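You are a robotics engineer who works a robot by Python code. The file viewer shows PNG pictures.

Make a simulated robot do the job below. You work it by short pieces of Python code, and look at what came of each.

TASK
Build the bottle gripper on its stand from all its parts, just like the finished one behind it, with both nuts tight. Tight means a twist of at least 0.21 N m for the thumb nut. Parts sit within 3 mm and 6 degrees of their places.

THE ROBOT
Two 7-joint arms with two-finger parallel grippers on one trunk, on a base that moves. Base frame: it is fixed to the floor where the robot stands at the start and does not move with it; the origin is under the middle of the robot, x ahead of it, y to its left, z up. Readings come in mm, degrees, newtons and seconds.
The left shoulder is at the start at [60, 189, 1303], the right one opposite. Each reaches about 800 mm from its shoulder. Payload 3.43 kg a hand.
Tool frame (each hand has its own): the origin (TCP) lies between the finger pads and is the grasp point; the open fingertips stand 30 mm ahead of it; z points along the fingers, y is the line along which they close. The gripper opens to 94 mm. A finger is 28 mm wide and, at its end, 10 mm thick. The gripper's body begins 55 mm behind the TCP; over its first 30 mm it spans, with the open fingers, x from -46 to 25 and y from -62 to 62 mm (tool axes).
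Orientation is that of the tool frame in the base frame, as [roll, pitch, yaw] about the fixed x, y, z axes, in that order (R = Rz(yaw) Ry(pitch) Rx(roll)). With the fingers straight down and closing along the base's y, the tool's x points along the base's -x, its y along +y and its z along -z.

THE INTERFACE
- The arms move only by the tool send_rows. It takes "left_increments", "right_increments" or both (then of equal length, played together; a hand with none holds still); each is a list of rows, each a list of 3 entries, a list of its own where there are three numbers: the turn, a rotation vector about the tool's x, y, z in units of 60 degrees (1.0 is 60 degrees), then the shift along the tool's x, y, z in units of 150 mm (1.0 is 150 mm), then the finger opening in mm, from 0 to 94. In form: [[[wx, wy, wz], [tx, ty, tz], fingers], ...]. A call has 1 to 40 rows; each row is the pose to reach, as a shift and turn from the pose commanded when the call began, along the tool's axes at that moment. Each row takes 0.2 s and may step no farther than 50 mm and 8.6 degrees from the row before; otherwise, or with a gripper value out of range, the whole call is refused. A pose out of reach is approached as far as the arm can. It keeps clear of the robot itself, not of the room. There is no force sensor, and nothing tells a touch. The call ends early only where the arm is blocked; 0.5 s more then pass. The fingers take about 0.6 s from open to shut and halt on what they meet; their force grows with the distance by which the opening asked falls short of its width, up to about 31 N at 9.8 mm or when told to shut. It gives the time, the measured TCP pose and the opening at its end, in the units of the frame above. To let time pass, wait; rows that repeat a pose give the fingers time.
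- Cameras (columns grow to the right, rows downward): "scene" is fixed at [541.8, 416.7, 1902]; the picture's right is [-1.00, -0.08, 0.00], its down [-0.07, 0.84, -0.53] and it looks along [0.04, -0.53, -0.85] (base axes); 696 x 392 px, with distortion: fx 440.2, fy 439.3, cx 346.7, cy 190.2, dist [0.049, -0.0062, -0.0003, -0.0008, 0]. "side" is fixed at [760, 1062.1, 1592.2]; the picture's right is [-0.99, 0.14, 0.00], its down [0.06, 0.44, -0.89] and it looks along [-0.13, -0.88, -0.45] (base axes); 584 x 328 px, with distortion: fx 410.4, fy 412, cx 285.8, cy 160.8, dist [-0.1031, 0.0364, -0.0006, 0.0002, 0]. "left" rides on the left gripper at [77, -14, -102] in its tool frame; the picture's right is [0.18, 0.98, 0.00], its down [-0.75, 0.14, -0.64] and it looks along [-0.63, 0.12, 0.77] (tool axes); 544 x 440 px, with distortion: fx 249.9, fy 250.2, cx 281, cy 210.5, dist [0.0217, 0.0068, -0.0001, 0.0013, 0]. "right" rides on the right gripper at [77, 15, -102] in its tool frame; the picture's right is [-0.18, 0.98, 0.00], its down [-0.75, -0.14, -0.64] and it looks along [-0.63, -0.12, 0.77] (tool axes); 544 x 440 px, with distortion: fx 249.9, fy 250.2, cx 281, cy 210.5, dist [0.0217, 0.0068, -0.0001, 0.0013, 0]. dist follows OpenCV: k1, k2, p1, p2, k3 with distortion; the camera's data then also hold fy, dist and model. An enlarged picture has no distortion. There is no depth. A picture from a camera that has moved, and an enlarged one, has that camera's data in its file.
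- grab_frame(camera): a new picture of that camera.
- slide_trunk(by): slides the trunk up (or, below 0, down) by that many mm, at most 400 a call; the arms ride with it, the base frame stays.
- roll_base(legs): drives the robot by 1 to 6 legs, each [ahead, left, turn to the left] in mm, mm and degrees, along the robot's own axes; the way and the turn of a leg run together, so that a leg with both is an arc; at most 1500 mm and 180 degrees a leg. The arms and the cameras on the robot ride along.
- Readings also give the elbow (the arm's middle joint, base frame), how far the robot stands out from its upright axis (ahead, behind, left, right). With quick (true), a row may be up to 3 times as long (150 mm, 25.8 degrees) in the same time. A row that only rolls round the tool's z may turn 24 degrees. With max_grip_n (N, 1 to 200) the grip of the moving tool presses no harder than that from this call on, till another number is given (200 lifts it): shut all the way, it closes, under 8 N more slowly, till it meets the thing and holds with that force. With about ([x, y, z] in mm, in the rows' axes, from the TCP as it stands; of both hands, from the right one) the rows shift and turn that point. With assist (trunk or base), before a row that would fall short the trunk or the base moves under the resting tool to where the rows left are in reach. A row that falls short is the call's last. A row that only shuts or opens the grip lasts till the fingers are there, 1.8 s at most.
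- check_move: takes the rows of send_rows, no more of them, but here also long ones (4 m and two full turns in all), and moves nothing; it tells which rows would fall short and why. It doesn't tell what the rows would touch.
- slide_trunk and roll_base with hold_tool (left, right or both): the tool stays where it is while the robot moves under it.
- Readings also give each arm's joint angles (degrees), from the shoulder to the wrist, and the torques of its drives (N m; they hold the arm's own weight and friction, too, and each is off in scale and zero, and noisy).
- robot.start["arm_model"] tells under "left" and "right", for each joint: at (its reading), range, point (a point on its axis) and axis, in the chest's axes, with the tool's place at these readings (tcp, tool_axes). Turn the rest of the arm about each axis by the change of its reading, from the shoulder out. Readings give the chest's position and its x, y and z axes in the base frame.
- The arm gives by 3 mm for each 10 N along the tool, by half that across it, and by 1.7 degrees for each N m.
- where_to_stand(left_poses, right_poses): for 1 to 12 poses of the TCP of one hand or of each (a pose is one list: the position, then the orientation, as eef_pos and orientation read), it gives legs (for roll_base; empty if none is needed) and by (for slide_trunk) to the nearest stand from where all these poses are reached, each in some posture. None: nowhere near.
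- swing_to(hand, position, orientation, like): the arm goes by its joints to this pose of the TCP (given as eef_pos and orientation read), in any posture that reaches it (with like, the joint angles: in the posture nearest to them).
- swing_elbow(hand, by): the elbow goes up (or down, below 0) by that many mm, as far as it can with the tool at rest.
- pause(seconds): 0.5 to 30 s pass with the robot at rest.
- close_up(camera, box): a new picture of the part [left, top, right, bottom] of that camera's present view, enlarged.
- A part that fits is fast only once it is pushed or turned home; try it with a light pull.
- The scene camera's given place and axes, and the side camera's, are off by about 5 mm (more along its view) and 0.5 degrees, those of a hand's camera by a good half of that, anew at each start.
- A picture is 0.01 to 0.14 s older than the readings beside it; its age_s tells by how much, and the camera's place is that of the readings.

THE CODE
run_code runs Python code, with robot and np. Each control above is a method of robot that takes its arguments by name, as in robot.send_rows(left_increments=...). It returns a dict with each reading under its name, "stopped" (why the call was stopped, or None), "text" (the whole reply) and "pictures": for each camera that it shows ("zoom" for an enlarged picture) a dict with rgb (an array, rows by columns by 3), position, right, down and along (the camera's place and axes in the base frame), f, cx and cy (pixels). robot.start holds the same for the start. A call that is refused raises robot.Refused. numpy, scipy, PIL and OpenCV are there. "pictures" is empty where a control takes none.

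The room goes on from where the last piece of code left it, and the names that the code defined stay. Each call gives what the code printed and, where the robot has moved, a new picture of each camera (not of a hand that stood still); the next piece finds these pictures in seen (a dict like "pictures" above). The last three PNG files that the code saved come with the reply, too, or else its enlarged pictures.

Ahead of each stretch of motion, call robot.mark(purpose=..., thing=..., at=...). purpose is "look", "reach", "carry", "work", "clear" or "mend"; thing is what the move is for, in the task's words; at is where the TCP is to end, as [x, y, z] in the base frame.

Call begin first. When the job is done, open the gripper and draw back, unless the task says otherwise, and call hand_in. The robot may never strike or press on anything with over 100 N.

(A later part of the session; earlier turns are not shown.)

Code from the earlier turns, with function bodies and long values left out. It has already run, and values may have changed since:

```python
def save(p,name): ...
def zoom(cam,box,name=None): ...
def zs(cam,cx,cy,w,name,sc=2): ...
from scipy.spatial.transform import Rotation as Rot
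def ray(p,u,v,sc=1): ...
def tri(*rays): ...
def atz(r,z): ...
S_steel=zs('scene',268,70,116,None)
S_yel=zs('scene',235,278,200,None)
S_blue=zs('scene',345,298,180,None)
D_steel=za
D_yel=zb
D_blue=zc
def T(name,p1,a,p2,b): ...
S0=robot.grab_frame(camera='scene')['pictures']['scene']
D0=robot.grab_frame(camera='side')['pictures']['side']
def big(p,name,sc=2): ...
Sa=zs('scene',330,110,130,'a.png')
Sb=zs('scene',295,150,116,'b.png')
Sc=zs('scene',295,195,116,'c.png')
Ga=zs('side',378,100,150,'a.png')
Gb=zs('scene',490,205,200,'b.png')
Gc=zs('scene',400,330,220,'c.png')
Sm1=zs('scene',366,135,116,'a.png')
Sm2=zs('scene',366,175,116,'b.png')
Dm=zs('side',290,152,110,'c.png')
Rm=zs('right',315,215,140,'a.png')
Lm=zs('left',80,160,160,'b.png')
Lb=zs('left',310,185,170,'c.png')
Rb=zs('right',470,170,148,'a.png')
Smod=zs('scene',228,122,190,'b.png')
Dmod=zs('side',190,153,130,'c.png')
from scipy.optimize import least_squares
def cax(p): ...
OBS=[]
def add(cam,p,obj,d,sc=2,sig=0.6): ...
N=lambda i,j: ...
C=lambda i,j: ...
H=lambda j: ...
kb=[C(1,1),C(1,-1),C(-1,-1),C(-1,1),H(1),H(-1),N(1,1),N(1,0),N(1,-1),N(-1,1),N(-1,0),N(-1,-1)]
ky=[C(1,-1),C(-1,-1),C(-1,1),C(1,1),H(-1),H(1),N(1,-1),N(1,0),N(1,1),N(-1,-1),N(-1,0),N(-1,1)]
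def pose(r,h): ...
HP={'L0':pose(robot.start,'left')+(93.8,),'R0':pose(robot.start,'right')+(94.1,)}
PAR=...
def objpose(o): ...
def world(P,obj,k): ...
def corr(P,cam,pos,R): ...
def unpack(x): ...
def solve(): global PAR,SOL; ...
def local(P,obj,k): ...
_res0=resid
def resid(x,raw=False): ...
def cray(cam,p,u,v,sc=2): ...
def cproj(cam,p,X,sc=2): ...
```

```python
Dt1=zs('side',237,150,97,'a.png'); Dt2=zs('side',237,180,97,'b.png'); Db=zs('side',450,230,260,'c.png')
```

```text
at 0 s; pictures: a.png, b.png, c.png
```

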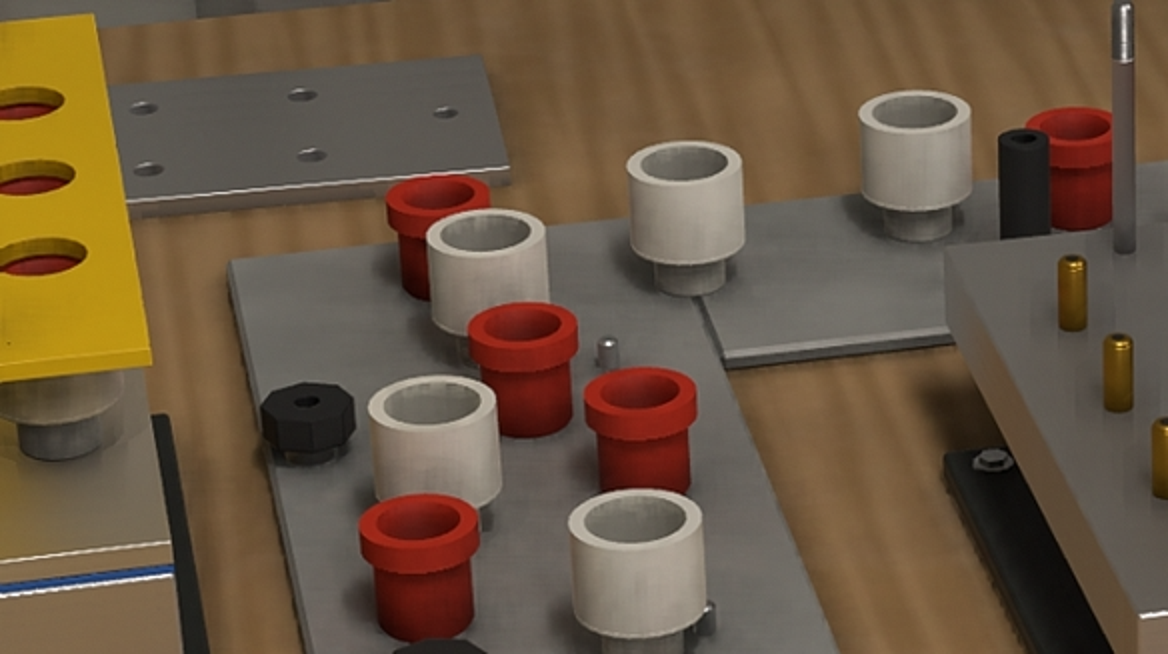

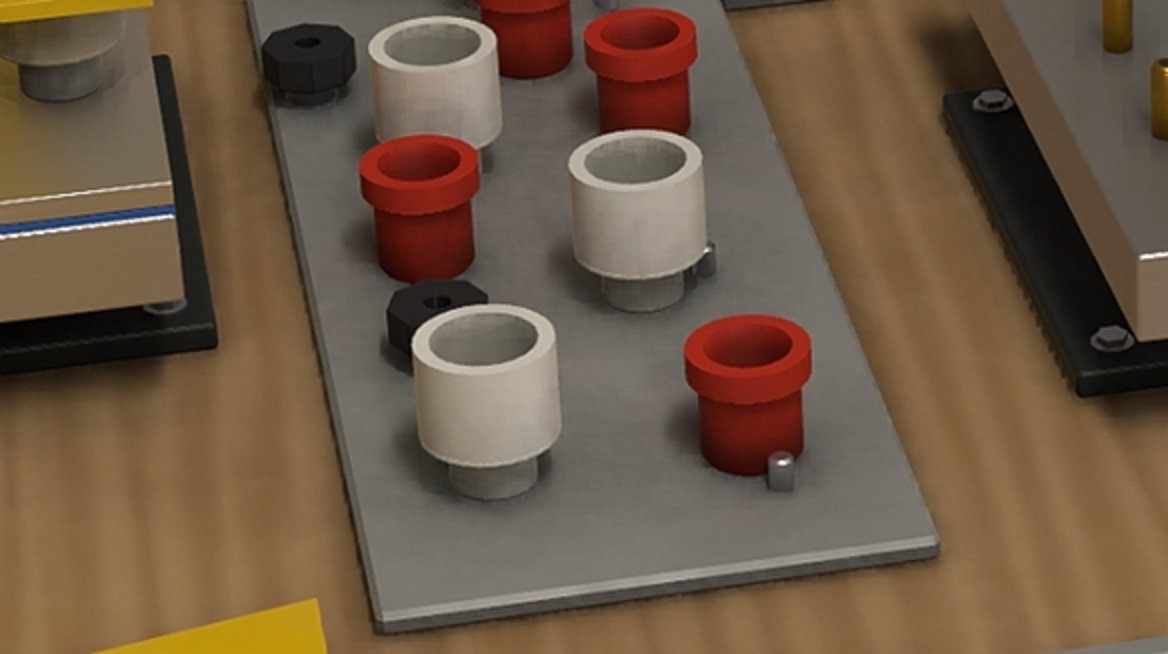

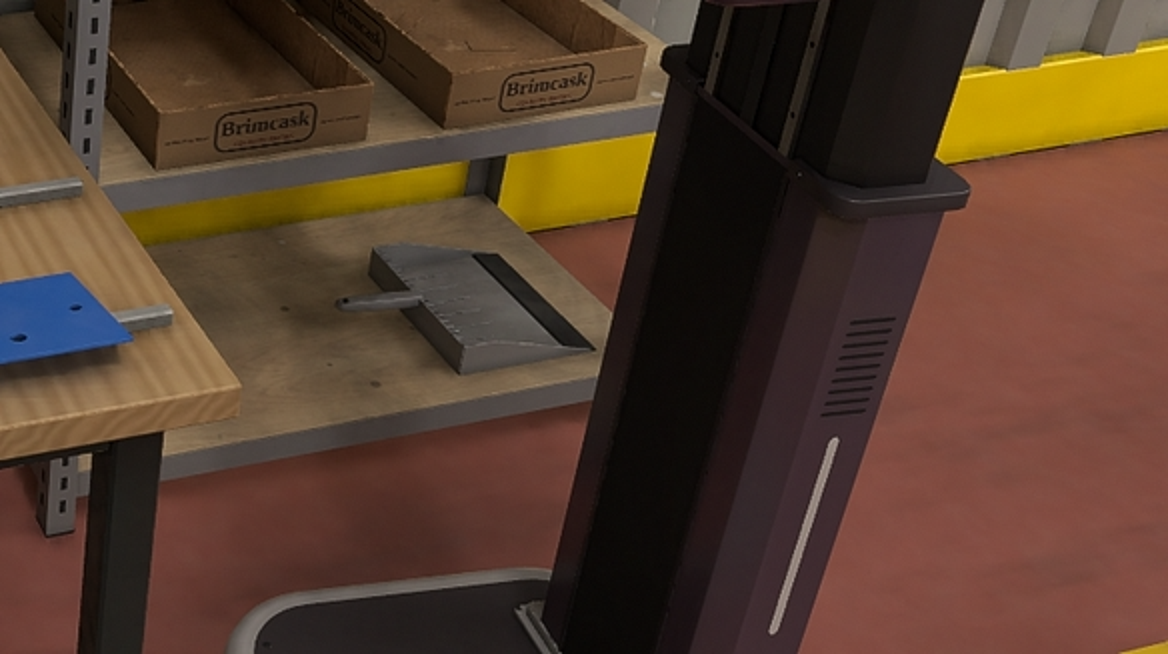

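```python
YAW=6.46; TO=np.array([363.5,156.3,0]); TR=Rot.from_euler('z',YAW,degrees=True).as_matrix()
def B(u,v,z): return TO+TR@np.array([u,v,z],float)
def U(X): return (np.asarray(X,float)-TO)@TR
PARTS={}
for n,(p1,a),(p2,b) in [('cupA',(Sc,(464,357)),(Dt2,(483,338))),('cupB',(Sb,(741,524)),(Dt2,(635,158))),('cupC',(Sb,(541,208)),(Dt1,(432,403))),
 ('cupD',(Sa,(323,297)),(Dt1,(485,232))),('cupE',(Sa,(590,182)),(Dt1,(683,162))),('cupF',(Sa,(893,111)),(Dt1,(914,109))),
 ('linA',(Sc,(807,390)),(Dt2,(748,347))),('linB',(Sb,(485,437)),(Dt2,(419,162))),('linC',(Sb,(830,187)),(Dt1,(640,391))),('linD',(Sa,(338,469)),(Dt1,(522,325))),('linE',(Sa,(299,173)),(Dt1,(437,194))),('linF',(Sa,(1094,142)),(Dt1,(1076,124))),
 ('spA',(Sa,(998,228)),(Dm,(408,138))),('spB',(Sa,(1237,220)),(Dm,(573,121))),('nutA',(Sc,(470,152)),(Dt2,(437,301))),('nutB',(Sb,(426,74)),(Dt1,(307,402))),
 ('tray1 NL',(Sc,(1009,692)),(Dt2,(932,535))),('tray1 FL',(Sc,(305,714)),(Dt2,(382,614))),('tray1 FR',(Sa,(80,162)),(Dt1,(234,261))),('tray2 FL',(Sa,(610,447)),(Dt1,(727,349)))]:
    X,e=tri(cray('scene',p1,*a),cray('side',p2,*b)); PARTS[n]=X; print(n,X,'uv',U(X),round(e,1))
for n,a in [('tray2 NR',(1293,127)),('tray2 NL',(1324,426))]: print(n,U(atz(cray('scene',Sa,*a),828)))
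for n,a in [('tabFL',(868,694)),('tabBL',(334,717)),('tabFR',(783,67)),('tabBR',(445,75))]: print(n,U(atz(cray('scene',S0,*a),822)))
print('post foot',[U(atz(cray('scene',Gb,*a),0)) for a in [(212,590),(254,589)]], 'back post', U(atz(cray('scene',S0,822,330),0)))
print('shelf beam', [U(atz(cray('scene',S0,*a),940)) for a in [(940,178),(1240,168)]])
print('wall foot',[U(atz(cray('scene',S0,*a),0)) for a in [(815,295),(850,293)]], [U(atz(cray('side',D0,*a),0)) for a in [(1070,390),(1165,372)]])
print('leg',U(atz(cray('scene',Gc,566,757),0)),U(atz(cray('scene',Gc,628,760),0)))
for n,a,b in [('led1',(1161,499),(886,247)),('led2',(1175,543),(904,257)),('col foot L',(1085,775),(915,650)),('col foot R',(1060,627),(878,594))]:
    print(n,*tri(cray('scene',S0,*a),cray('side',D0,*b)))
print('base',[atz(cray('scene',S0,*a),z) for a in [(878,700),(930,588)] for z in (150,250)])
print('rails',[U(atz(cray('scene',S0,*a),834)) for a in [(824,488),(510,498),(842,624),(497,637)]], U(atz(cray('scene',S_yel,762,190),834)))
for k in ('man','steel','mod','blue','yel'): print(k,U(PAR[k][:3]))
```

```text
cupA [ 786.   -204.53  878.53] uv [ 379.22 -406.08  878.53] 0.1
cupB [ 736.73 -312.    879.05] uv [ 318.17 -507.32  879.05] 0.1
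cupC [ 799.46 -405.21  878.36] uv [ 370.02 -607.    878.36] 0.1
cupD [ 779.81 -540.23  878.74] uv [ 335.3  -738.95  878.74] 0.1
cupE [ 706.92 -591.84  878.94] uv [ 257.07 -782.03  878.94] 0.0
cupF [ 618.91 -626.4   880.11] uv [ 165.73 -806.47  880.11] 0.1
linA [ 708.45 -208.5   866.82] uv [ 301.72 -401.29  866.82] 0.1
linB [ 804.9  -341.81  867.43] uv [ 382.56 -544.61  867.43] 0.0
linC [ 730.58 -425.75  867.83] uv [ 299.27 -619.65  867.83] 0.0
linD [ 768.75 -484.19  867.71] uv [ 330.62 -682.01  867.71] 0.1
linE [ 796.74 -599.76  868.51] uv [ 345.42 -800.01  868.51] 0.1
linF [ 557.93 -628.58  869.36] uv [ 104.89 -801.78  869.36] 0.3
spA [ 584.04 -571.1   889.74] uv [ 137.3  -747.6   889.74] 0.0
spB [ 514.34 -579.39  889.53] uv [  67.11 -747.99  889.53] 0.2
nutA [ 800.78 -279.09  850.91] uv [ 385.51 -481.83  850.91] 0.1
nutB [ 843.54 -470.22  850.25] uv [ 406.5  -676.56  850.25] 0.1
tray1 NL [ 658.71 -153.43  830.22] uv [ 258.49 -340.97  830.22] 0.9
tray1 FL [ 818.93 -136.25  829.01] uv [ 419.62 -341.93  829.01] 0.2
tray1 FR [ 875.06 -637.39  830.06] uv [ 419.01 -846.2   830.06] 0.5
tray2 FL [ 696.76 -530.27  831.6 ] uv [ 253.9  -719.71  831.6 ] 0.1
tray2 NR [  38.19 -847.85  828.  ]
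tray2 NL [  39.35 -722.51  828.  ]
tabFL [ -1.96  -0.73 822.  ]
tabBL [613.54  -0.63 822.  ]
tabFR [   -3.21 -1117.83   822.  ]
tabBR [  614.75 -1119.42   822.  ]
post foot [array([-161.72, -699.35,    0.  ]), array([-190.78, -698.99,    0.  ])] back post [ -171.12 -1105.51     0.  ]
shelf beam [array([-190.44, -708.05,  940.  ]), array([-628.03, -704.54,  940.  ])]
wall foot [array([ -165.36, -1222.17,    -0.  ]), array([ -260.4 , -1224.97,     0.  ])] [array([-1971.45, -1148.61,     0.  ]), array([-2460.78, -1151.88,     0.  ])]
leg [ 76.95 -33.78   0.  ] [ 38.43 -30.64   0.  ]
led1 [ 153.58   44.91 1158.01] 1.2538980303109906
led2 [ 149.65   87.41 1159.32] 0.1937729067402651
col foot L [-19.29 140.58 400.25] 15.643796417678525
col foot R [ -84.3  -126.73  264.74] 0.3543832148100174
base [array([231.96,   3.04, 150.  ]), array([249.58,  26.56, 250.  ]), array([ 119.08, -223.55,  150.  ]), array([ 143.18, -187.01,  250.  ])]
rails [array([  20.3 , -259.36,  834.  ]), array([ 432.29, -261.17,  834.  ]), array([ 19.71, -79.49, 834.  ]), array([433.37, -79.98, 834.  ])] [ 456.62 -261.74  834.  ]
man [ 126.93 -518.93  891.74]
steel [ 442.76 -971.39  830.53]
mod [ 521.68 -618.53  968.44]
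blue [203.94 -93.8  837.32]
yel [ 497.93 -194.28  836.58]
at 0 s; pictures: none, as the robot has not moved
```

```python
PO={'cupA':((Sc,(464,357)),(Dt2,(483,338))),'cupB':((Sb,(741,524)),(Dt2,(635,158))),'cupC':((Sb,(541,208)),(Dt1,(432,403))),
 'cupD':((Sa,(323,297)),(Dt1,(485,232))),'cupE':((Sa,(590,182)),(Dt1,(683,162))),'cupF':((Sa,(893,111)),(Dt1,(914,109))),
 'linA':((Sc,(807,390)),(Dt2,(748,347))),'linB':((Sb,(485,437)),(Dt2,(419,162))),'linC':((Sb,(830,187)),(Dt1,(640,391))),'linD':((Sa,(338,469)),(Dt1,(522,325))),'linE':((Sa,(299,173)),(Dt1,(437,194))),'linF':((Sa,(1094,142)),(Dt1,(1076,124))),
 'spaA':((Sa,(998,228)),(Dm,(408,138))),'spaB':((Sa,(1237,220)),(Dm,(573,121))),'nutA':((Sc,(470,152)),(Dt2,(437,301))),'nutB':((Sb,(426,74)),(Dt1,(307,402)))}
PARTS['spaA']=PARTS['spA'];PARTS['spaB']=PARTS['spB']
for n,((p1,a),(p2,b)) in PO.items():
    add('scene',p1,n,{('t',):a}); add('side',p2,n,{('t',):b}); PAR[n]=PARTS[n][:2].copy()
PAR['hts']=np.array([879,868,890,850.]); KI={'cup':0,'lin':1,'spa':2,'nut':3}
_world0=world
def world(P,obj,k):
    if k==('t',): return np.r_[P[obj],P['hts'][KI[obj[:3]]]]
    return _world0(P,obj,k)
def solve(show=('scene','side','left','right','man','steel','blue','yel','mod','dim','pitch','hts','scr')):
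    global PAR,SOL
    x0=np.concatenate(list(PAR.values())); SOL=least_squares(resid,x0,loss='soft_l1',f_scale=2)
    PAR={k:v.copy() for k,v in unpack(SOL.x).items()}
    sd=unpack(np.sqrt(np.diag(np.linalg.pinv(SOL.jac.T@SOL.jac))))
    for k in show: print(k,PAR[k],'+-',sd[k])
    rr=resid(SOL.x,True); print('rms',np.sqrt((rr**2).mean()))
    for o,e in zip(OBS,rr):
        if np.abs(e).max()>2.5: print(o[0],o[6],o[7],e)
solve()
# ---- arm model
AM=robot.start['arm_model']
def fk(h,q):
    m=AM[h]; R=np.eye(3); t=np.zeros(3); pts=[]; axs=[]
    for i in range(7):
        p=np.array(m['point'][i]); a=np.array(m['axis'][i]); a=a/np.linalg.norm(a)
        pts.append(R@p+t); axs.append(R@a)
        Ri=Rot.from_rotvec(a*np.radians(q[i]-m['at'][i])).as_matrix()
        t=t+R@(p-Ri@p); R=R@Ri
    return R@np.array(m['tcp'])+t, R@np.array(m['tool_axes']).T, np.array(pts), np.array(axs)
def chest(u,v,hd,z): return B(u,v,z),Rot.from_euler('z',YAW+hd,degrees=True).as_matrix()
def ik(h,ch,p,R,q0,j3=None):
    c,Rc=ch; pl=Rc.T@(p-c); Rl=Rc.T@R; rg=np.array(AM[h]['range'])
    q0=np.clip(np.array(q0,float),rg[:,0]+.1,rg[:,1]-.1)
    def f(q):
        t,Rq,_,_=fk(h,q)
        return np.r_[t-pl,Rot.from_matrix(Rl.T@Rq).as_rotvec()*300,(q-q0)*0.003,(q[2]-(q0[2] if j3 is None else j3))*0.02]
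    s=least_squares(f,q0,bounds=(rg[:,0],rg[:,1]))
    return s.x,np.linalg.norm(s.fun[:6]),U(fk(h,s.x)[2]@Rc.T+c)
def Rhand(head,pitch,roll=0):
    # table frame: fingers point to heading `head` (0=+u), `pitch` degrees below level; roll 0: tool x to the left, y up; 
    z=np.array([np.cos(np.radians(pitch)),0,-np.sin(np.radians(pitch))]); x=np.array([0,1.,0]); y=np.cross(z,x)
    return TR@Rot.from_euler('z',head,degrees=True).as_matrix()@np.c_[x,y,z]@Rot.from_euler('z',roll,degrees=True).as_matrix()
def Rdown(yaw,tilt=0):
    # fingers down; yaw 0: tool x (camera side) toward -u; tilt>0 swings the fingers away from the camera side
    return TR@Rot.from_euler('z',yaw,degrees=True).as_matrix()@np.diag([-1.,1,-1])@Rot.from_euler('y',-tilt,degrees=True).as_matrix()
qL=robot.start['left_joint angles']; qR=robot.start['right_joint angles']
u0,v0,_=U([0,0,0])
for dz in (-120,-170):
  for uu in (172,235):
    q,e,P=ik('left',chest(u0,v0,-YAW,1302+dz),B(uu,-37,848),Rhand(-90,11.6,180),[10,60,20,60,80,-80,30]); print(dz,uu,q,round(e,1),P[3],P[5])
for (u,v) in ((-400,-330),(-400,-385),(-379,-250)):
  for z in (905,1010):
    q,e,P=ik('left',chest(u,v,0,1182),B(70,-550,z),Rhand(0,0,180),[-60,60,20,60,-50,-80,100]); print(u,v,z,q,round(e,1),P[3],P[5])
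```

```text
scene [ 3.18  2.64 10.82  0.02 -0.08  0.53] +- [1.34 1.52 2.72 0.06 0.08 0.09]
side [ 2.    0.45 -5.02 -0.23 -0.15  0.18] +- [2.14 1.81 3.72 0.04 0.09 0.08]
left [-0.87 -0.02 -2.86  0.11 -0.06 -0.04] +- [1.25 1.28 1.36 0.1  0.09 0.09]
right [-1.05 -0.15  0.51  0.    0.03 -0.13] +- [1.62 1.33 1.51 0.12 0.1  0.09]
man [ 548.11 -345.03  891.54    6.44] +- [1.01 1.55 2.02 0.11]
steel [ 912.98 -759.62  830.06  -85.71] +- [2.16 2.82 2.27 0.14]
blue [576.87  86.28 837.45 -83.16   0.24  11.64] +- [0.96 1.34 2.08 0.11 0.1  0.15]
yel [880.25  19.53 836.92   6.37   0.17   7.14] +- [1.7  1.57 2.14 0.11 0.09 0.2 ]
mod [ 951.55 -399.46  968.56    6.49] +- [1.95 2.02 2.01 0.11]
dim [118.04 119.24 275.14  25.14  91.97  20.35  65.3   76.14] +- [0.36 0.38 0.82 0.35 0.47 0.34 0.7  0.68]
pitch [62.97] +- [0.19]
hts [878.69 867.57 889.04 850.56] +- [2.08 2.11 2.16 2.19]
scr [  7.5   15.65 -49.95] +- [0.4  1.19 1.77]
rms 0.5136833156814004
-120 172 [  18.01   91.74   18.86   33.91 -106.11  -87.1   124.75] 0.0 [  -9.8   126.9  1089.33] [171.91 163.81 889.24]
-120 235 [  16.7   118.4   -12.3    19.62 -105.18  -89.37  143.09] 18.6 [ -20.79  118.02 1029.64] [215.4  160.58 899.96]
-170 172 [  18.     79.98   19.42   48.5  -105.91  -86.16  121.49] 0.0 [   2.11  129.37 1099.96] [171.91 163.81 889.24]
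-170 235 [  16.67  113.19  -10.46   18.8  -105.27  -92.4   147.14] 0.3 [ -10.37  119.75 1001.17] [234.53 163.76 889.37]
-400 -330 905 [-63.33  83.7   19.71  49.39  65.95 -78.12  65.26] 0.0 [-204.65 -411.63 1129.62] [-135.   -550.    905.07]
-400 -330 1010 [-63.33  64.    19.96  68.8   65.95 -78.1   65.23] 0.0 [-204.71 -411.52 1234.54] [-135.   -550.   1010.07]
-400 -385 905 [-59.88  78.26  20.16  66.72  60.73 -82.56  77.  ] 0.0 [-186.95 -460.68 1157.54] [-135.   -550.03  905.07]
-400 -385 1010 [-59.88  59.25  20.22  83.68  60.97 -81.59  75.25] 0.0 [-191.32 -453.16 1258.8 ] [-135.   -550.02 1010.07]
-379 -250 905 [-69.32 112.55  -2.23  15.31  77.64 -73.29  37.38] 0.0 [-220.   -325.11 1034.17] [-135.01 -549.91  905.08]
-379 -250 1010 [-69.32  74.9   19.22  41.29  74.99 -75.61  47.24] 0.0 [-211.04 -348.95 1178.09] [-135.   -549.97 1010.06]
at 0 s; pictures: none, as the robot has not moved
```

```python
from scipy.spatial.transform import Slerp
STATE=robot.start
CMD={h:pose(STATE,h) for h in ('left','right')}; GRIP={'left':94.,'right':94.}
def upd(r,resync=()):
    global STATE
    STATE=r
    for h in resync: CMD[h]=pose(r,h)
def report(r,hands=('left','right')):
    print('t',r['t'],'stopped',r['stopped'],'base',U([*r['robot x, y, heading'][:2],0])[:2],round(r['robot x, y, heading'][2]-YAW,1),'chest z',r['chest position'][2])
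    for h in hands:
        p,R=pose(r,h); pc,Rc=CMD[h]
        print(h,'uvz',U(p),'err',(p-pc)@TR,np.degrees(Rot.from_matrix(R@Rc.T).as_rotvec())@TR,'w',r[h+'_gripper_width'],'q',r[h+'_joint angles'],'tq',r[h+'_joint torques'])
def dense(h,wps,blend=40):
    P=[CMD[h][0]]+[np.array(w[0],float) for w in wps]; Rs=[CMD[h][1]]+[w[1] for w in wps]; G=[GRIP[h]]+[w[2] for w in wps]
    ang=[np.degrees(Rot.from_matrix(a.T@b).magnitude()) for a,b in zip(Rs,Rs[1:])]
    ln=[max(np.linalg.norm(b-a),g*5.6,1e-3) for a,b,g in zip(P,P[1:],ang)]
    s=np.r_[0,np.cumsum(ln)]; sl=Slerp(s,Rot.from_matrix(Rs)); P=np.array(P)
    lin=lambda t:np.array([np.interp(t,s,P[:,i]) for i in range(3)])
    def at(t):
        t=min(max(t,0),s[-1]); p=lin(t)
        for k in range(1,len(s)-1):
            b=min(blend if len(wps[k-1])<4 else wps[k-1][3],ln[k-1]/2,ln[k]/2)
            if b>0 and abs(t-s[k])<b:
                x=(t-s[k]+b)/(2*b); p=(1-x)**2*lin(s[k]-b)+2*x*(1-x)*P[k]+x*x*lin(s[k]+b)
        return p,sl(t).as_matrix(),float(np.interp(t,s,G))
    return at,s[-1]
def profile(L,vmax,vend,acc=14):
    # steps along the way: speed up, cruise, slow down to vend
    for n in range(1,400):
        v=np.array([min(vmax,max(vend,min(acc,vmax))+acc*i,vend+acc*0.6*(n-1-i)) for i in range(n)],float)
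        if v.sum()>=L: return np.cumsum(v)*L/v.sum()
def torows(h,poses):
    p0,R0=CMD[h]; rows=[]; prev=np.zeros(3)
    for p,R,g in poses:
        rv=Rot.from_matrix(R0.T@R).as_rotvec(); a=np.linalg.norm(rv)
        if a>1e-6:
            alt=rv*(a-2*np.pi)/a
            if np.linalg.norm(alt-prev)<np.linalg.norm(rv-prev): rv=alt
        prev=rv
        rows.append([list(map(float,np.degrees(rv)/60)),list(map(float,R0.T@(p-p0)/150)),float(np.clip(g,0,94))])
    return rows
def plan(moves,vmax=44,vend=6,blend=40,hold=0):
    d={h:dense(h,w,blend) for h,w in moves.items()}; L=max(x[1] for x in d.values())
    fr=profile(L,vmax,min(vend,vmax))/L; fr=np.r_[fr,[1.]*hold]
    return {h:[at(f*l) for f in fr] for h,(at,l) in d.items()}
def play(poses,check=False,**kw):
    n=len(next(iter(poses.values())))
    if check:
        r=robot.check_move(**{h+'_increments':torows(h,p[::(1 if n<=40 else 2)]) for h,p in poses.items()}); print(n,'rows:',r['text']); return r
    for i in range(0,n,40):
        r=robot.send_rows(**{h+'_increments':torows(h,p[i:i+40]) for h,p in poses.items()},**kw)
        for h,p in poses.items():
            l=p[i:i+40][-1]; CMD[h]=(l[0].copy(),l[1].copy()); GRIP[h]=l[2]
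        upd(r)
        if r['stopped']:
            print('STOPPED',r['text']); report(r,list(poses)); upd(r,list(poses)); raise RuntimeError('stopped')
    return r
def go(check=False,vmax=44,vend=6,blend=40,hold=0,kw={},quiet=False,**moves):
    r=play(plan(moves,vmax,vend,blend,hold),check,**kw)
    if not check and not quiet: report(r,list(moves))
    return r
def mark(purpose,thing,at): robot.mark(purpose=purpose,thing=thing,at=[float(round(x,1)) for x in at])
tb,Rb_=objpose(PAR['blue'])
# gasket frame: x toward the low edge, y along, z up. Tool: z = +x, y = -z (down), x = -y
Rg=np.c_[-Rb_[:,1],-Rb_[:,2],Rb_[:,0]]; print(np.linalg.det(Rg), Rg.T@Rhand(-90,11.6,180))
def gpt(x,z): return tb+Rb_@np.array([x,-31.5,z])
pre=gpt(-59.6-45,3.5); print(U(pre),U(gpt(-57.6,3.5)))
mark('reach','blue gasket',pre)
r=robot.slide_trunk(by=-160); upd(r,('left','right')); report(r)
mv=dict(left=[(B(130,45,950),Rhand(-90,25,180),30),(pre,Rg,20)],right=[(np.array([380,-270,1180.]),CMD['right'][1],94)])
go(check=True,**mv)
```

```text
0.9999999999999996 [[ 1.    0.    0.01]
 [-0.    1.   -0.  ]
 [-0.01  0.    1.  ]]
[171.96   7.98 861.86] [172.26 -38.06 852.37]
t 2.5 stopped None base [-383.49 -115.18] -6.6 chest z 1144.1
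left uvz [ -31.36 -156.97 1007.5 ] err [0. 0. 0.] [0. 0. 0.] w 93.8 q [-33.4, 15.6, 17.6, 110.6, 0.0, 36.2, 33.4] tq [-0.41, -9.72, -7.31, -3.69, -0.06, -0.05, -0.03]
right uvz [-132.85 -531.53 1020.4 ] err [0. 0. 0.] [0. 0. 0.] w 94.1 q [40.7, 8.5, 16.6, 120.6, 0.0, 34.3, -40.7] tq [-0.43, -6.85, -6.84, -1.91, -0.16, -0.01, -0.03]
15 rows: left hand would fall short: row 8, 9, 10, 11, 12, 13, 14, 15 (row 8: joint 6 at its end (1 is at the shoulder); short by 17.0 mm and 4.0 degrees; another posture of the arm reaches the last pose; with assist the robot looks for a place from which the rows are in reach)
right hand would fall short: row 9, 10, 11, 12, 13, 14, 15 (row 9: joint 6 at its end (1 is at the shoulder); short by 9.0 mm and 0.0 degrees; the last pose is in reach with the trunk moved by 100.0 mm; with assist the robot looks for a place from which the rows are in reach)
at 3 s; pictures: scene, right, left, side
```

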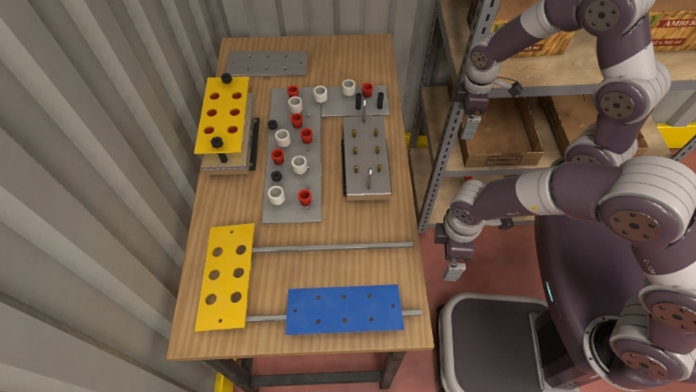

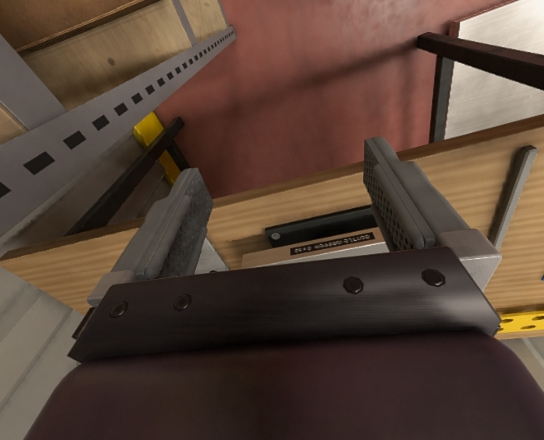

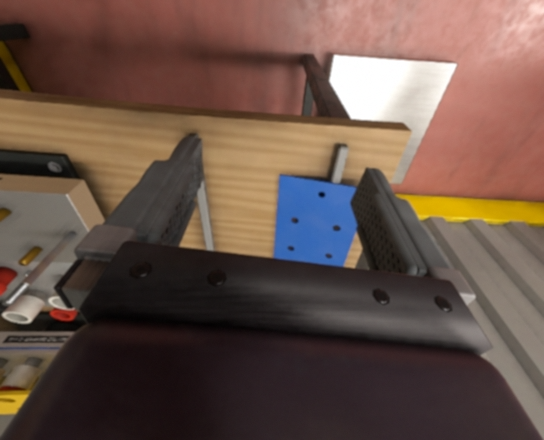

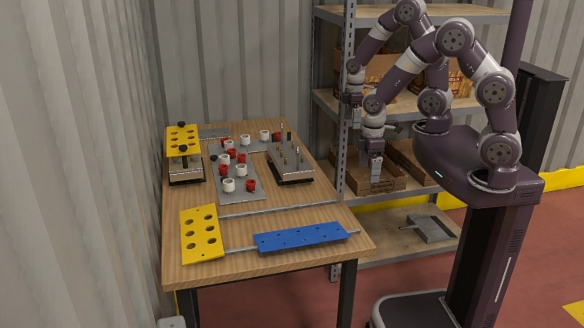

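```python
def curchest():
    x,y,hd=STATE['robot x, y, heading']; return np.array(STATE['chest position'],float),Rot.from_euler('z',hd,degrees=True).as_matrix()
def jpath(h,qs,ws,n=8):
    c,Rc=curchest(); out=[]
    from scipy.interpolate import PchipInterpolator
    f=PchipInterpolator(np.arange(len(qs)),np.array(qs,float)); 
    for t in np.linspace(0,len(qs)-1,n*(len(qs)-1)+1)[1:]:
        p,R,_,_=fk(h,f(t)); out.append((c+Rc@p,Rot.from_matrix(Rc@R).as_matrix(),float(np.interp(t,np.arange(len(qs)),ws)),8))
    return out
qL=np.array(STATE['left_joint angles'])
qp,e,_=ik('left',curchest(),pre+[0,0,0],Rg,[18,80,19,48,-106,-86,121]); print(qp,e)
qh,e,_=ik('left',curchest(),B(165,25,915),Rhand(-85,20,180),qp); print(qh,e)
q1=np.array([-15,33,19,98,-8,-22,36.])
wl=jpath('left',[qL,q1,qh],[94,70,25],6)+[(pre,Rg,20)]
for w in wl: print(U(w[0]),w[1][:,2]@TR)
Rpark=Rdown(-YAW,30); ppark=np.array([430,-290,1110.])
mv=dict(left=wl,right=[(ppark,Rpark,94)])
go(check=True,**mv)
```

```text
[  23.47   81.29   18.94   45.19 -110.17  -89.5   122.76] 3.7037778045328195e-05
[  25.2    63.49   19.15   67.08 -111.77  -79.37  119.93] 0.00014706997626652058
[   1.67 -169.29  999.76] [ 0.12 -0.09 -0.99]
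[  41.34 -177.9   994.44] [ 0.24 -0.17 -0.96]
[  85.16 -180.61  992.68] [ 0.36 -0.23 -0.9 ]
[ 130.93 -176.68  994.17] [ 0.49 -0.28 -0.83]
[ 176.22 -165.94  998.47] [ 0.61 -0.32 -0.73]
[ 218.58 -148.82 1004.95] [ 0.71 -0.34 -0.62]
[ 256.13 -127.98 1012.39] [ 0.79 -0.37 -0.49]
[ 283.44 -108.31 1017.15] [ 0.81 -0.45 -0.37]
[ 292.69  -90.07 1013.17] [ 0.76 -0.59 -0.27]
[277.2  -67.7  994.49] [ 0.61 -0.75 -0.24]
[233.91 -31.92 959.69] [ 0.38 -0.88 -0.27]
[165.  25. 915.] [ 0.08 -0.94 -0.34]
[171.96   7.98 861.86] [ 0.01 -0.98 -0.2 ]
23 rows: every row is in reach
at 3 s; pictures: scene, side
```

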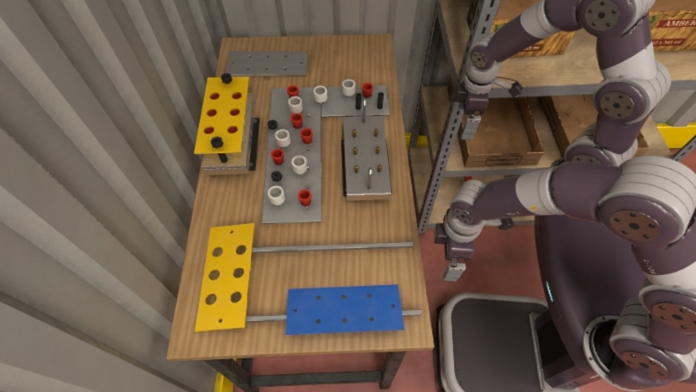

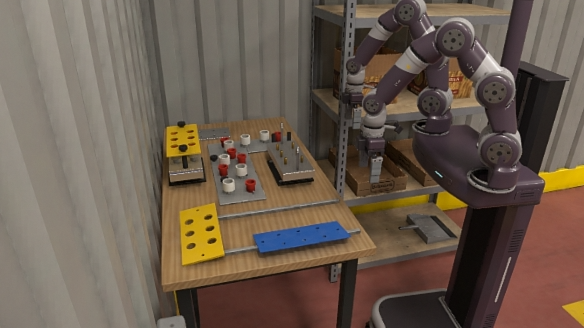

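```python
p0=CMD['left'][0]; n=len(wl)-1
wl2=[]
for i,w in enumerate(wl[:-1]):
    f=(i+1)/n; lin=p0+(wl[-2][0]-p0)*f
    wl2.append((0.55*lin+0.45*w[0],w[1],w[2],8))
wl2+=[wl[-1]]
mv=dict(left=wl2,right=[(ppark,Rpark,94)])
r=go(check=True,**mv)
if 'every row' in r['text']:
    go(**mv)
    Sg=zs('scene',365,345,140,'a.png'); Dg=zs('side',335,250,130,'b.png'); Lg=zs('left',272,200,300,'c.png')
```

```text
23 rows: left hand would fall short: row 13, 14, 15, 16, 17, 18, 19, 20, 21, 22, 23 (row 13: joint 3, 6 at its end (1 is at the shoulder); short by 3.0 mm and 2.0 degrees; another posture of the arm reaches the last pose; with assist the robot looks for a place from which the rows are in reach)
at 3 s; pictures: scene, side
```

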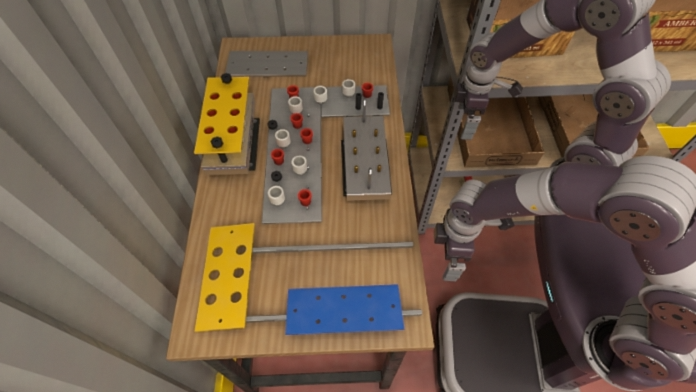

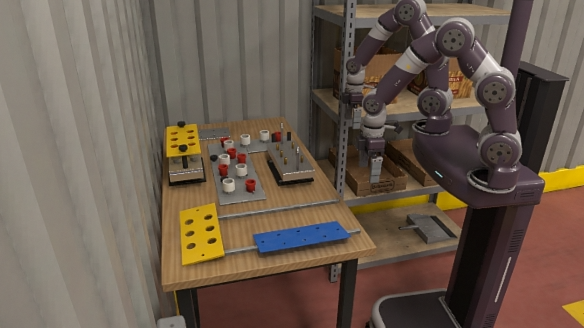

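```python
q1=np.array([-8,27,19,112,-6,-16,40.])
wl=jpath('left',[qL,q1,qh],[94,70,25],6)+[(pre,Rg,20)]
for w in wl: print(U(w[0]),w[1][:,2]@TR)
mv=dict(left=wl,right=[(ppark,Rpark,94)])
r=go(check=True,**mv)
if 'every row' in r['text']:
    go(**mv)
    Sg=zs('scene',365,345,140,'a.png'); Dg=zs('side',335,250,130,'b.png'); Lg=zs('left',272,200,300,'c.png')
```

```text
[  -0.72 -150.69 1003.78] [ 0.09 -0.07 -0.99]
[  32.06 -140.9   997.39] [ 0.19 -0.12 -0.97]
[  65.2 -126.4  990.2] [ 0.29 -0.15 -0.94]
[  97.55 -107.34  982.97] [ 0.39 -0.17 -0.9 ]
[128.03 -84.11 976.58] [ 0.49 -0.18 -0.85]
[155.73 -57.29 972.06] [ 0.59 -0.18 -0.79]
[187.81 -33.85 972.4 ] [ 0.69 -0.21 -0.7 ]
[224.6  -22.06 977.78] [ 0.76 -0.29 -0.58]
[251.94 -20.65 982.68] [ 0.77 -0.46 -0.44]
[255.01 -21.78 978.06] [ 0.66 -0.67 -0.34]
[225.26 -11.38 955.46] [ 0.42 -0.85 -0.3 ]
[165.  25. 915.] [ 0.08 -0.94 -0.34]
[171.96   7.98 861.86] [ 0.01 -0.98 -0.2 ]
22 rows: every row is in reach
t 8.5 stopped None base [-383.49 -115.18] -6.6 chest z 1142.5
left uvz [170.82   8.33 862.3 ] err [-1.13  0.36  0.44] [-0.04  0.03 -0.19] w 20.4 q [23.5, 85.4, 6.3, 56.4, -110.2, -88.8, 120.0] tq [-0.2, -16.33, -8.38, -3.4, 0.49, -0.98, 0.03]
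right uvz [  14.93 -450.34 1109.6 ] err [-0.94  0.61 -0.4 ] [-0.01 -0.1  -0.2 ] w 94.1 q [21.0, -2.9, 16.0, 120.1, 30.3, 20.8, -46.8] tq [-0.49, -5.81, -7.44, -3.29, -0.07, -0.34, 0.04]
at 9 s; pictures: scene, right, left, side, a.png, b.png, c.png
```

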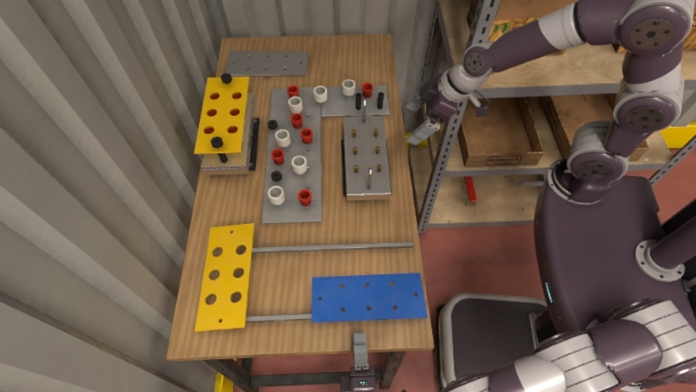

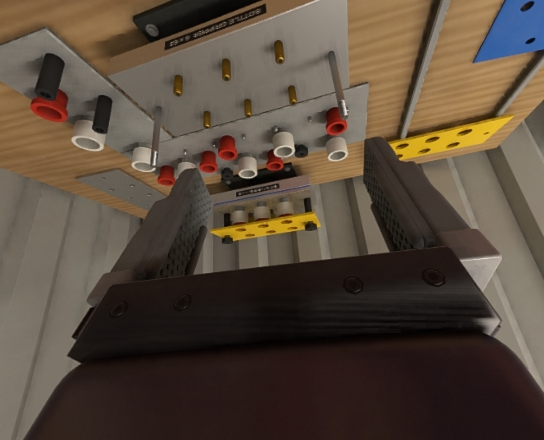

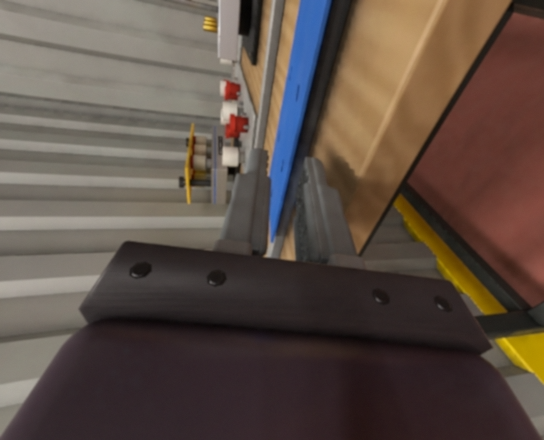

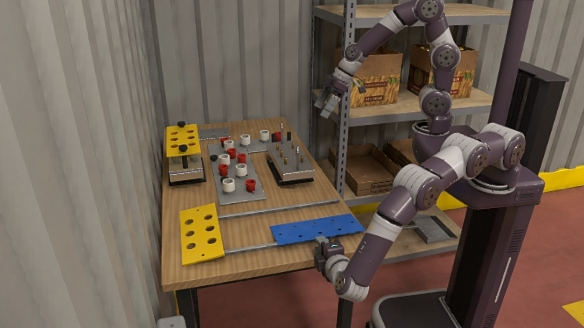

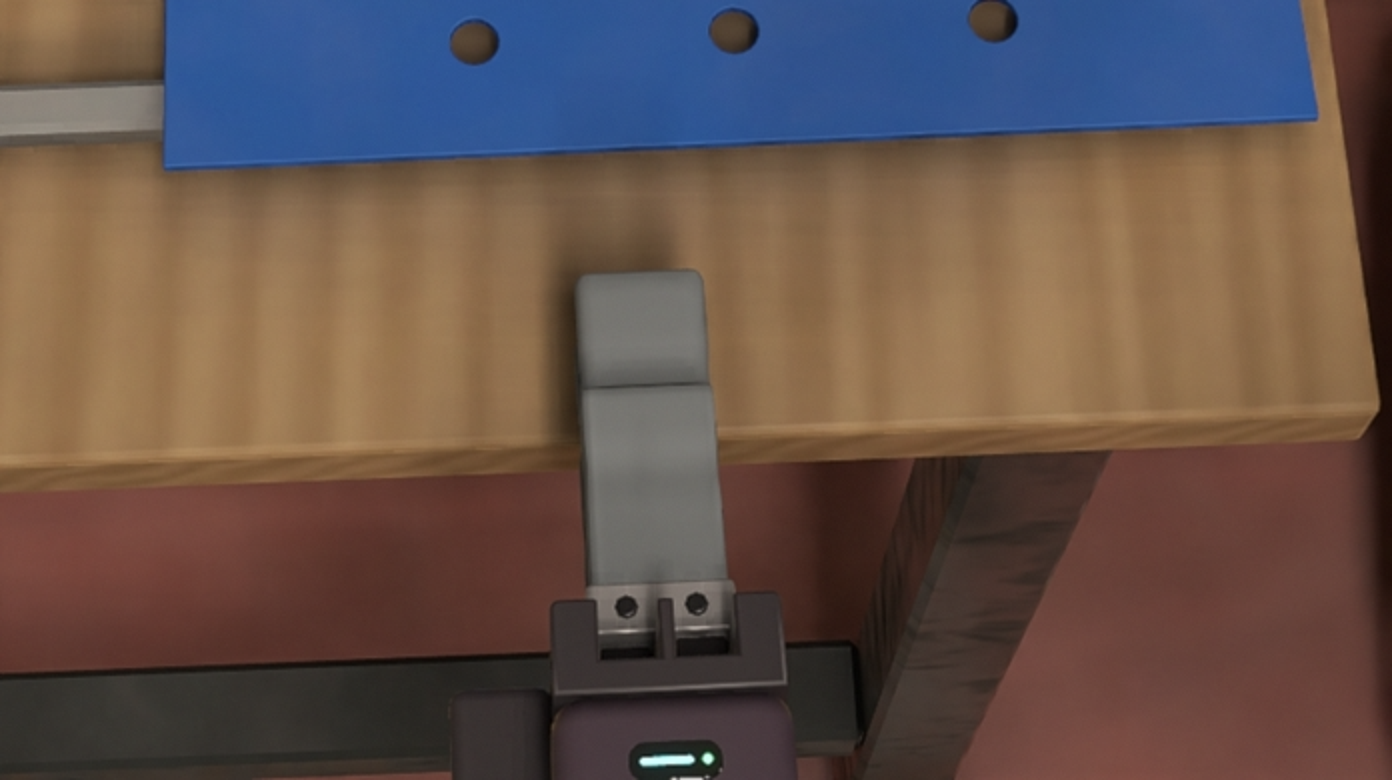

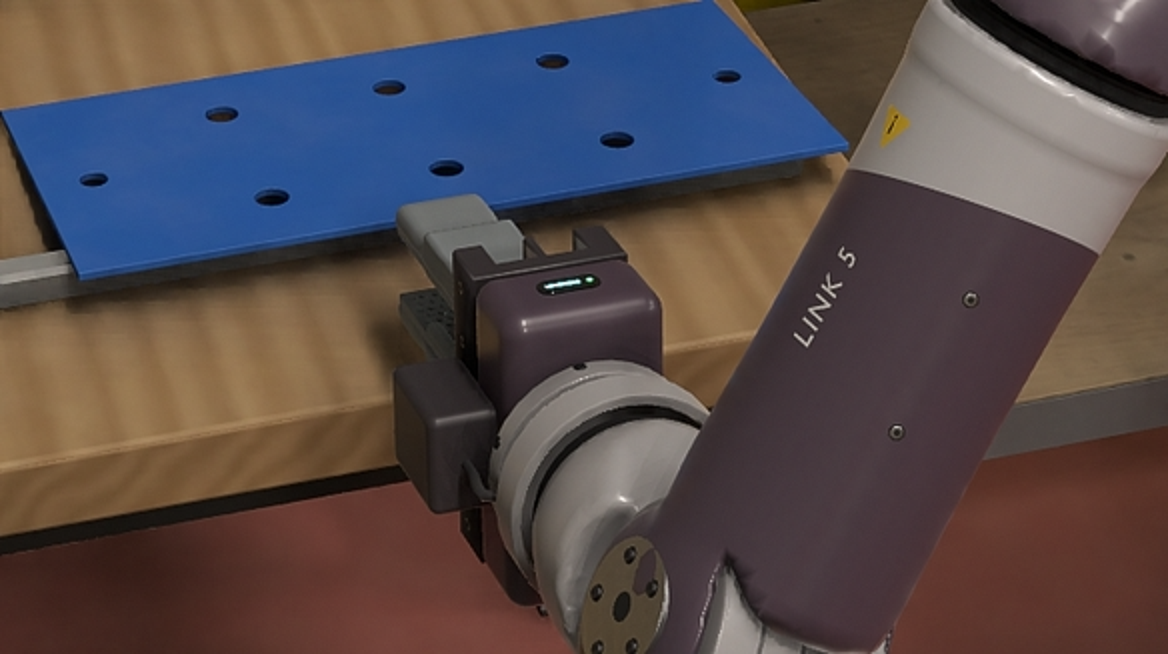

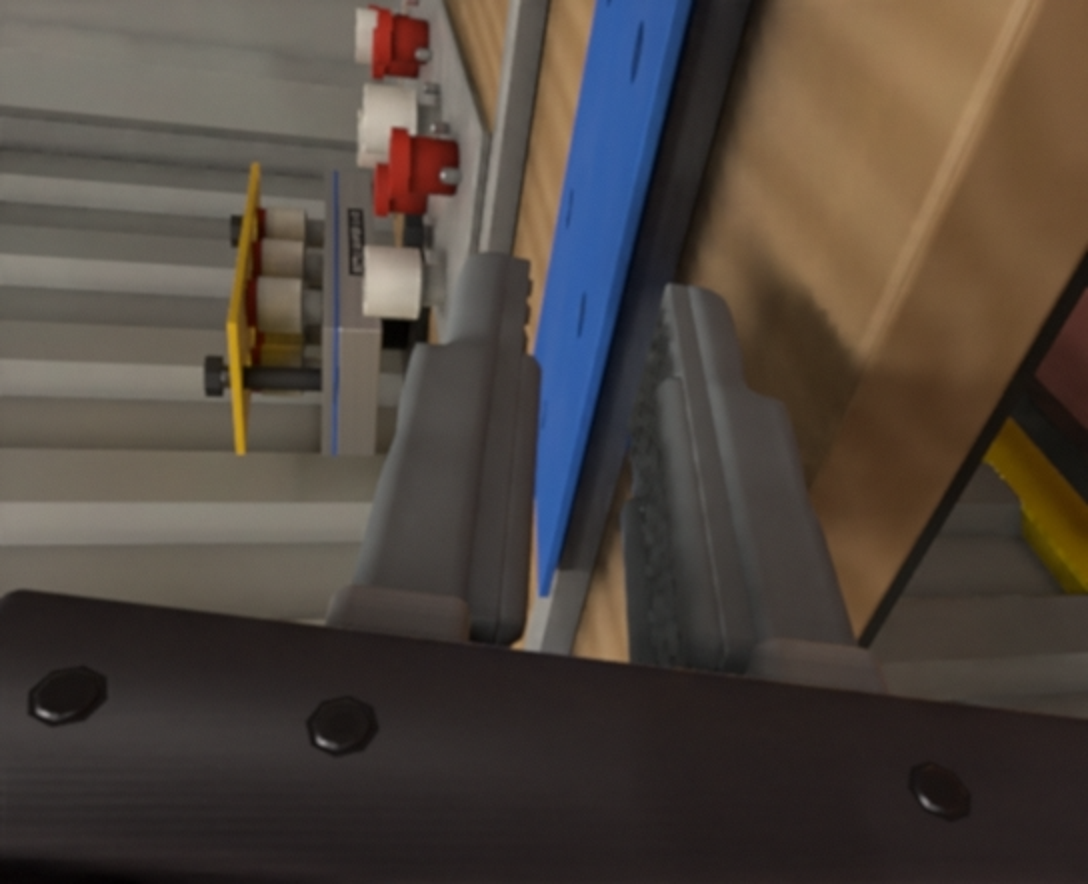

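```python
Sb2=zs('scene',368,298,150,'a.png'); Db2=zs('side',317,232,110,'b.png'); Lg2=zs('left',285,150,110,'c.png')
```

```text
at 9 s; pictures: a.png, b.png, c.png
```

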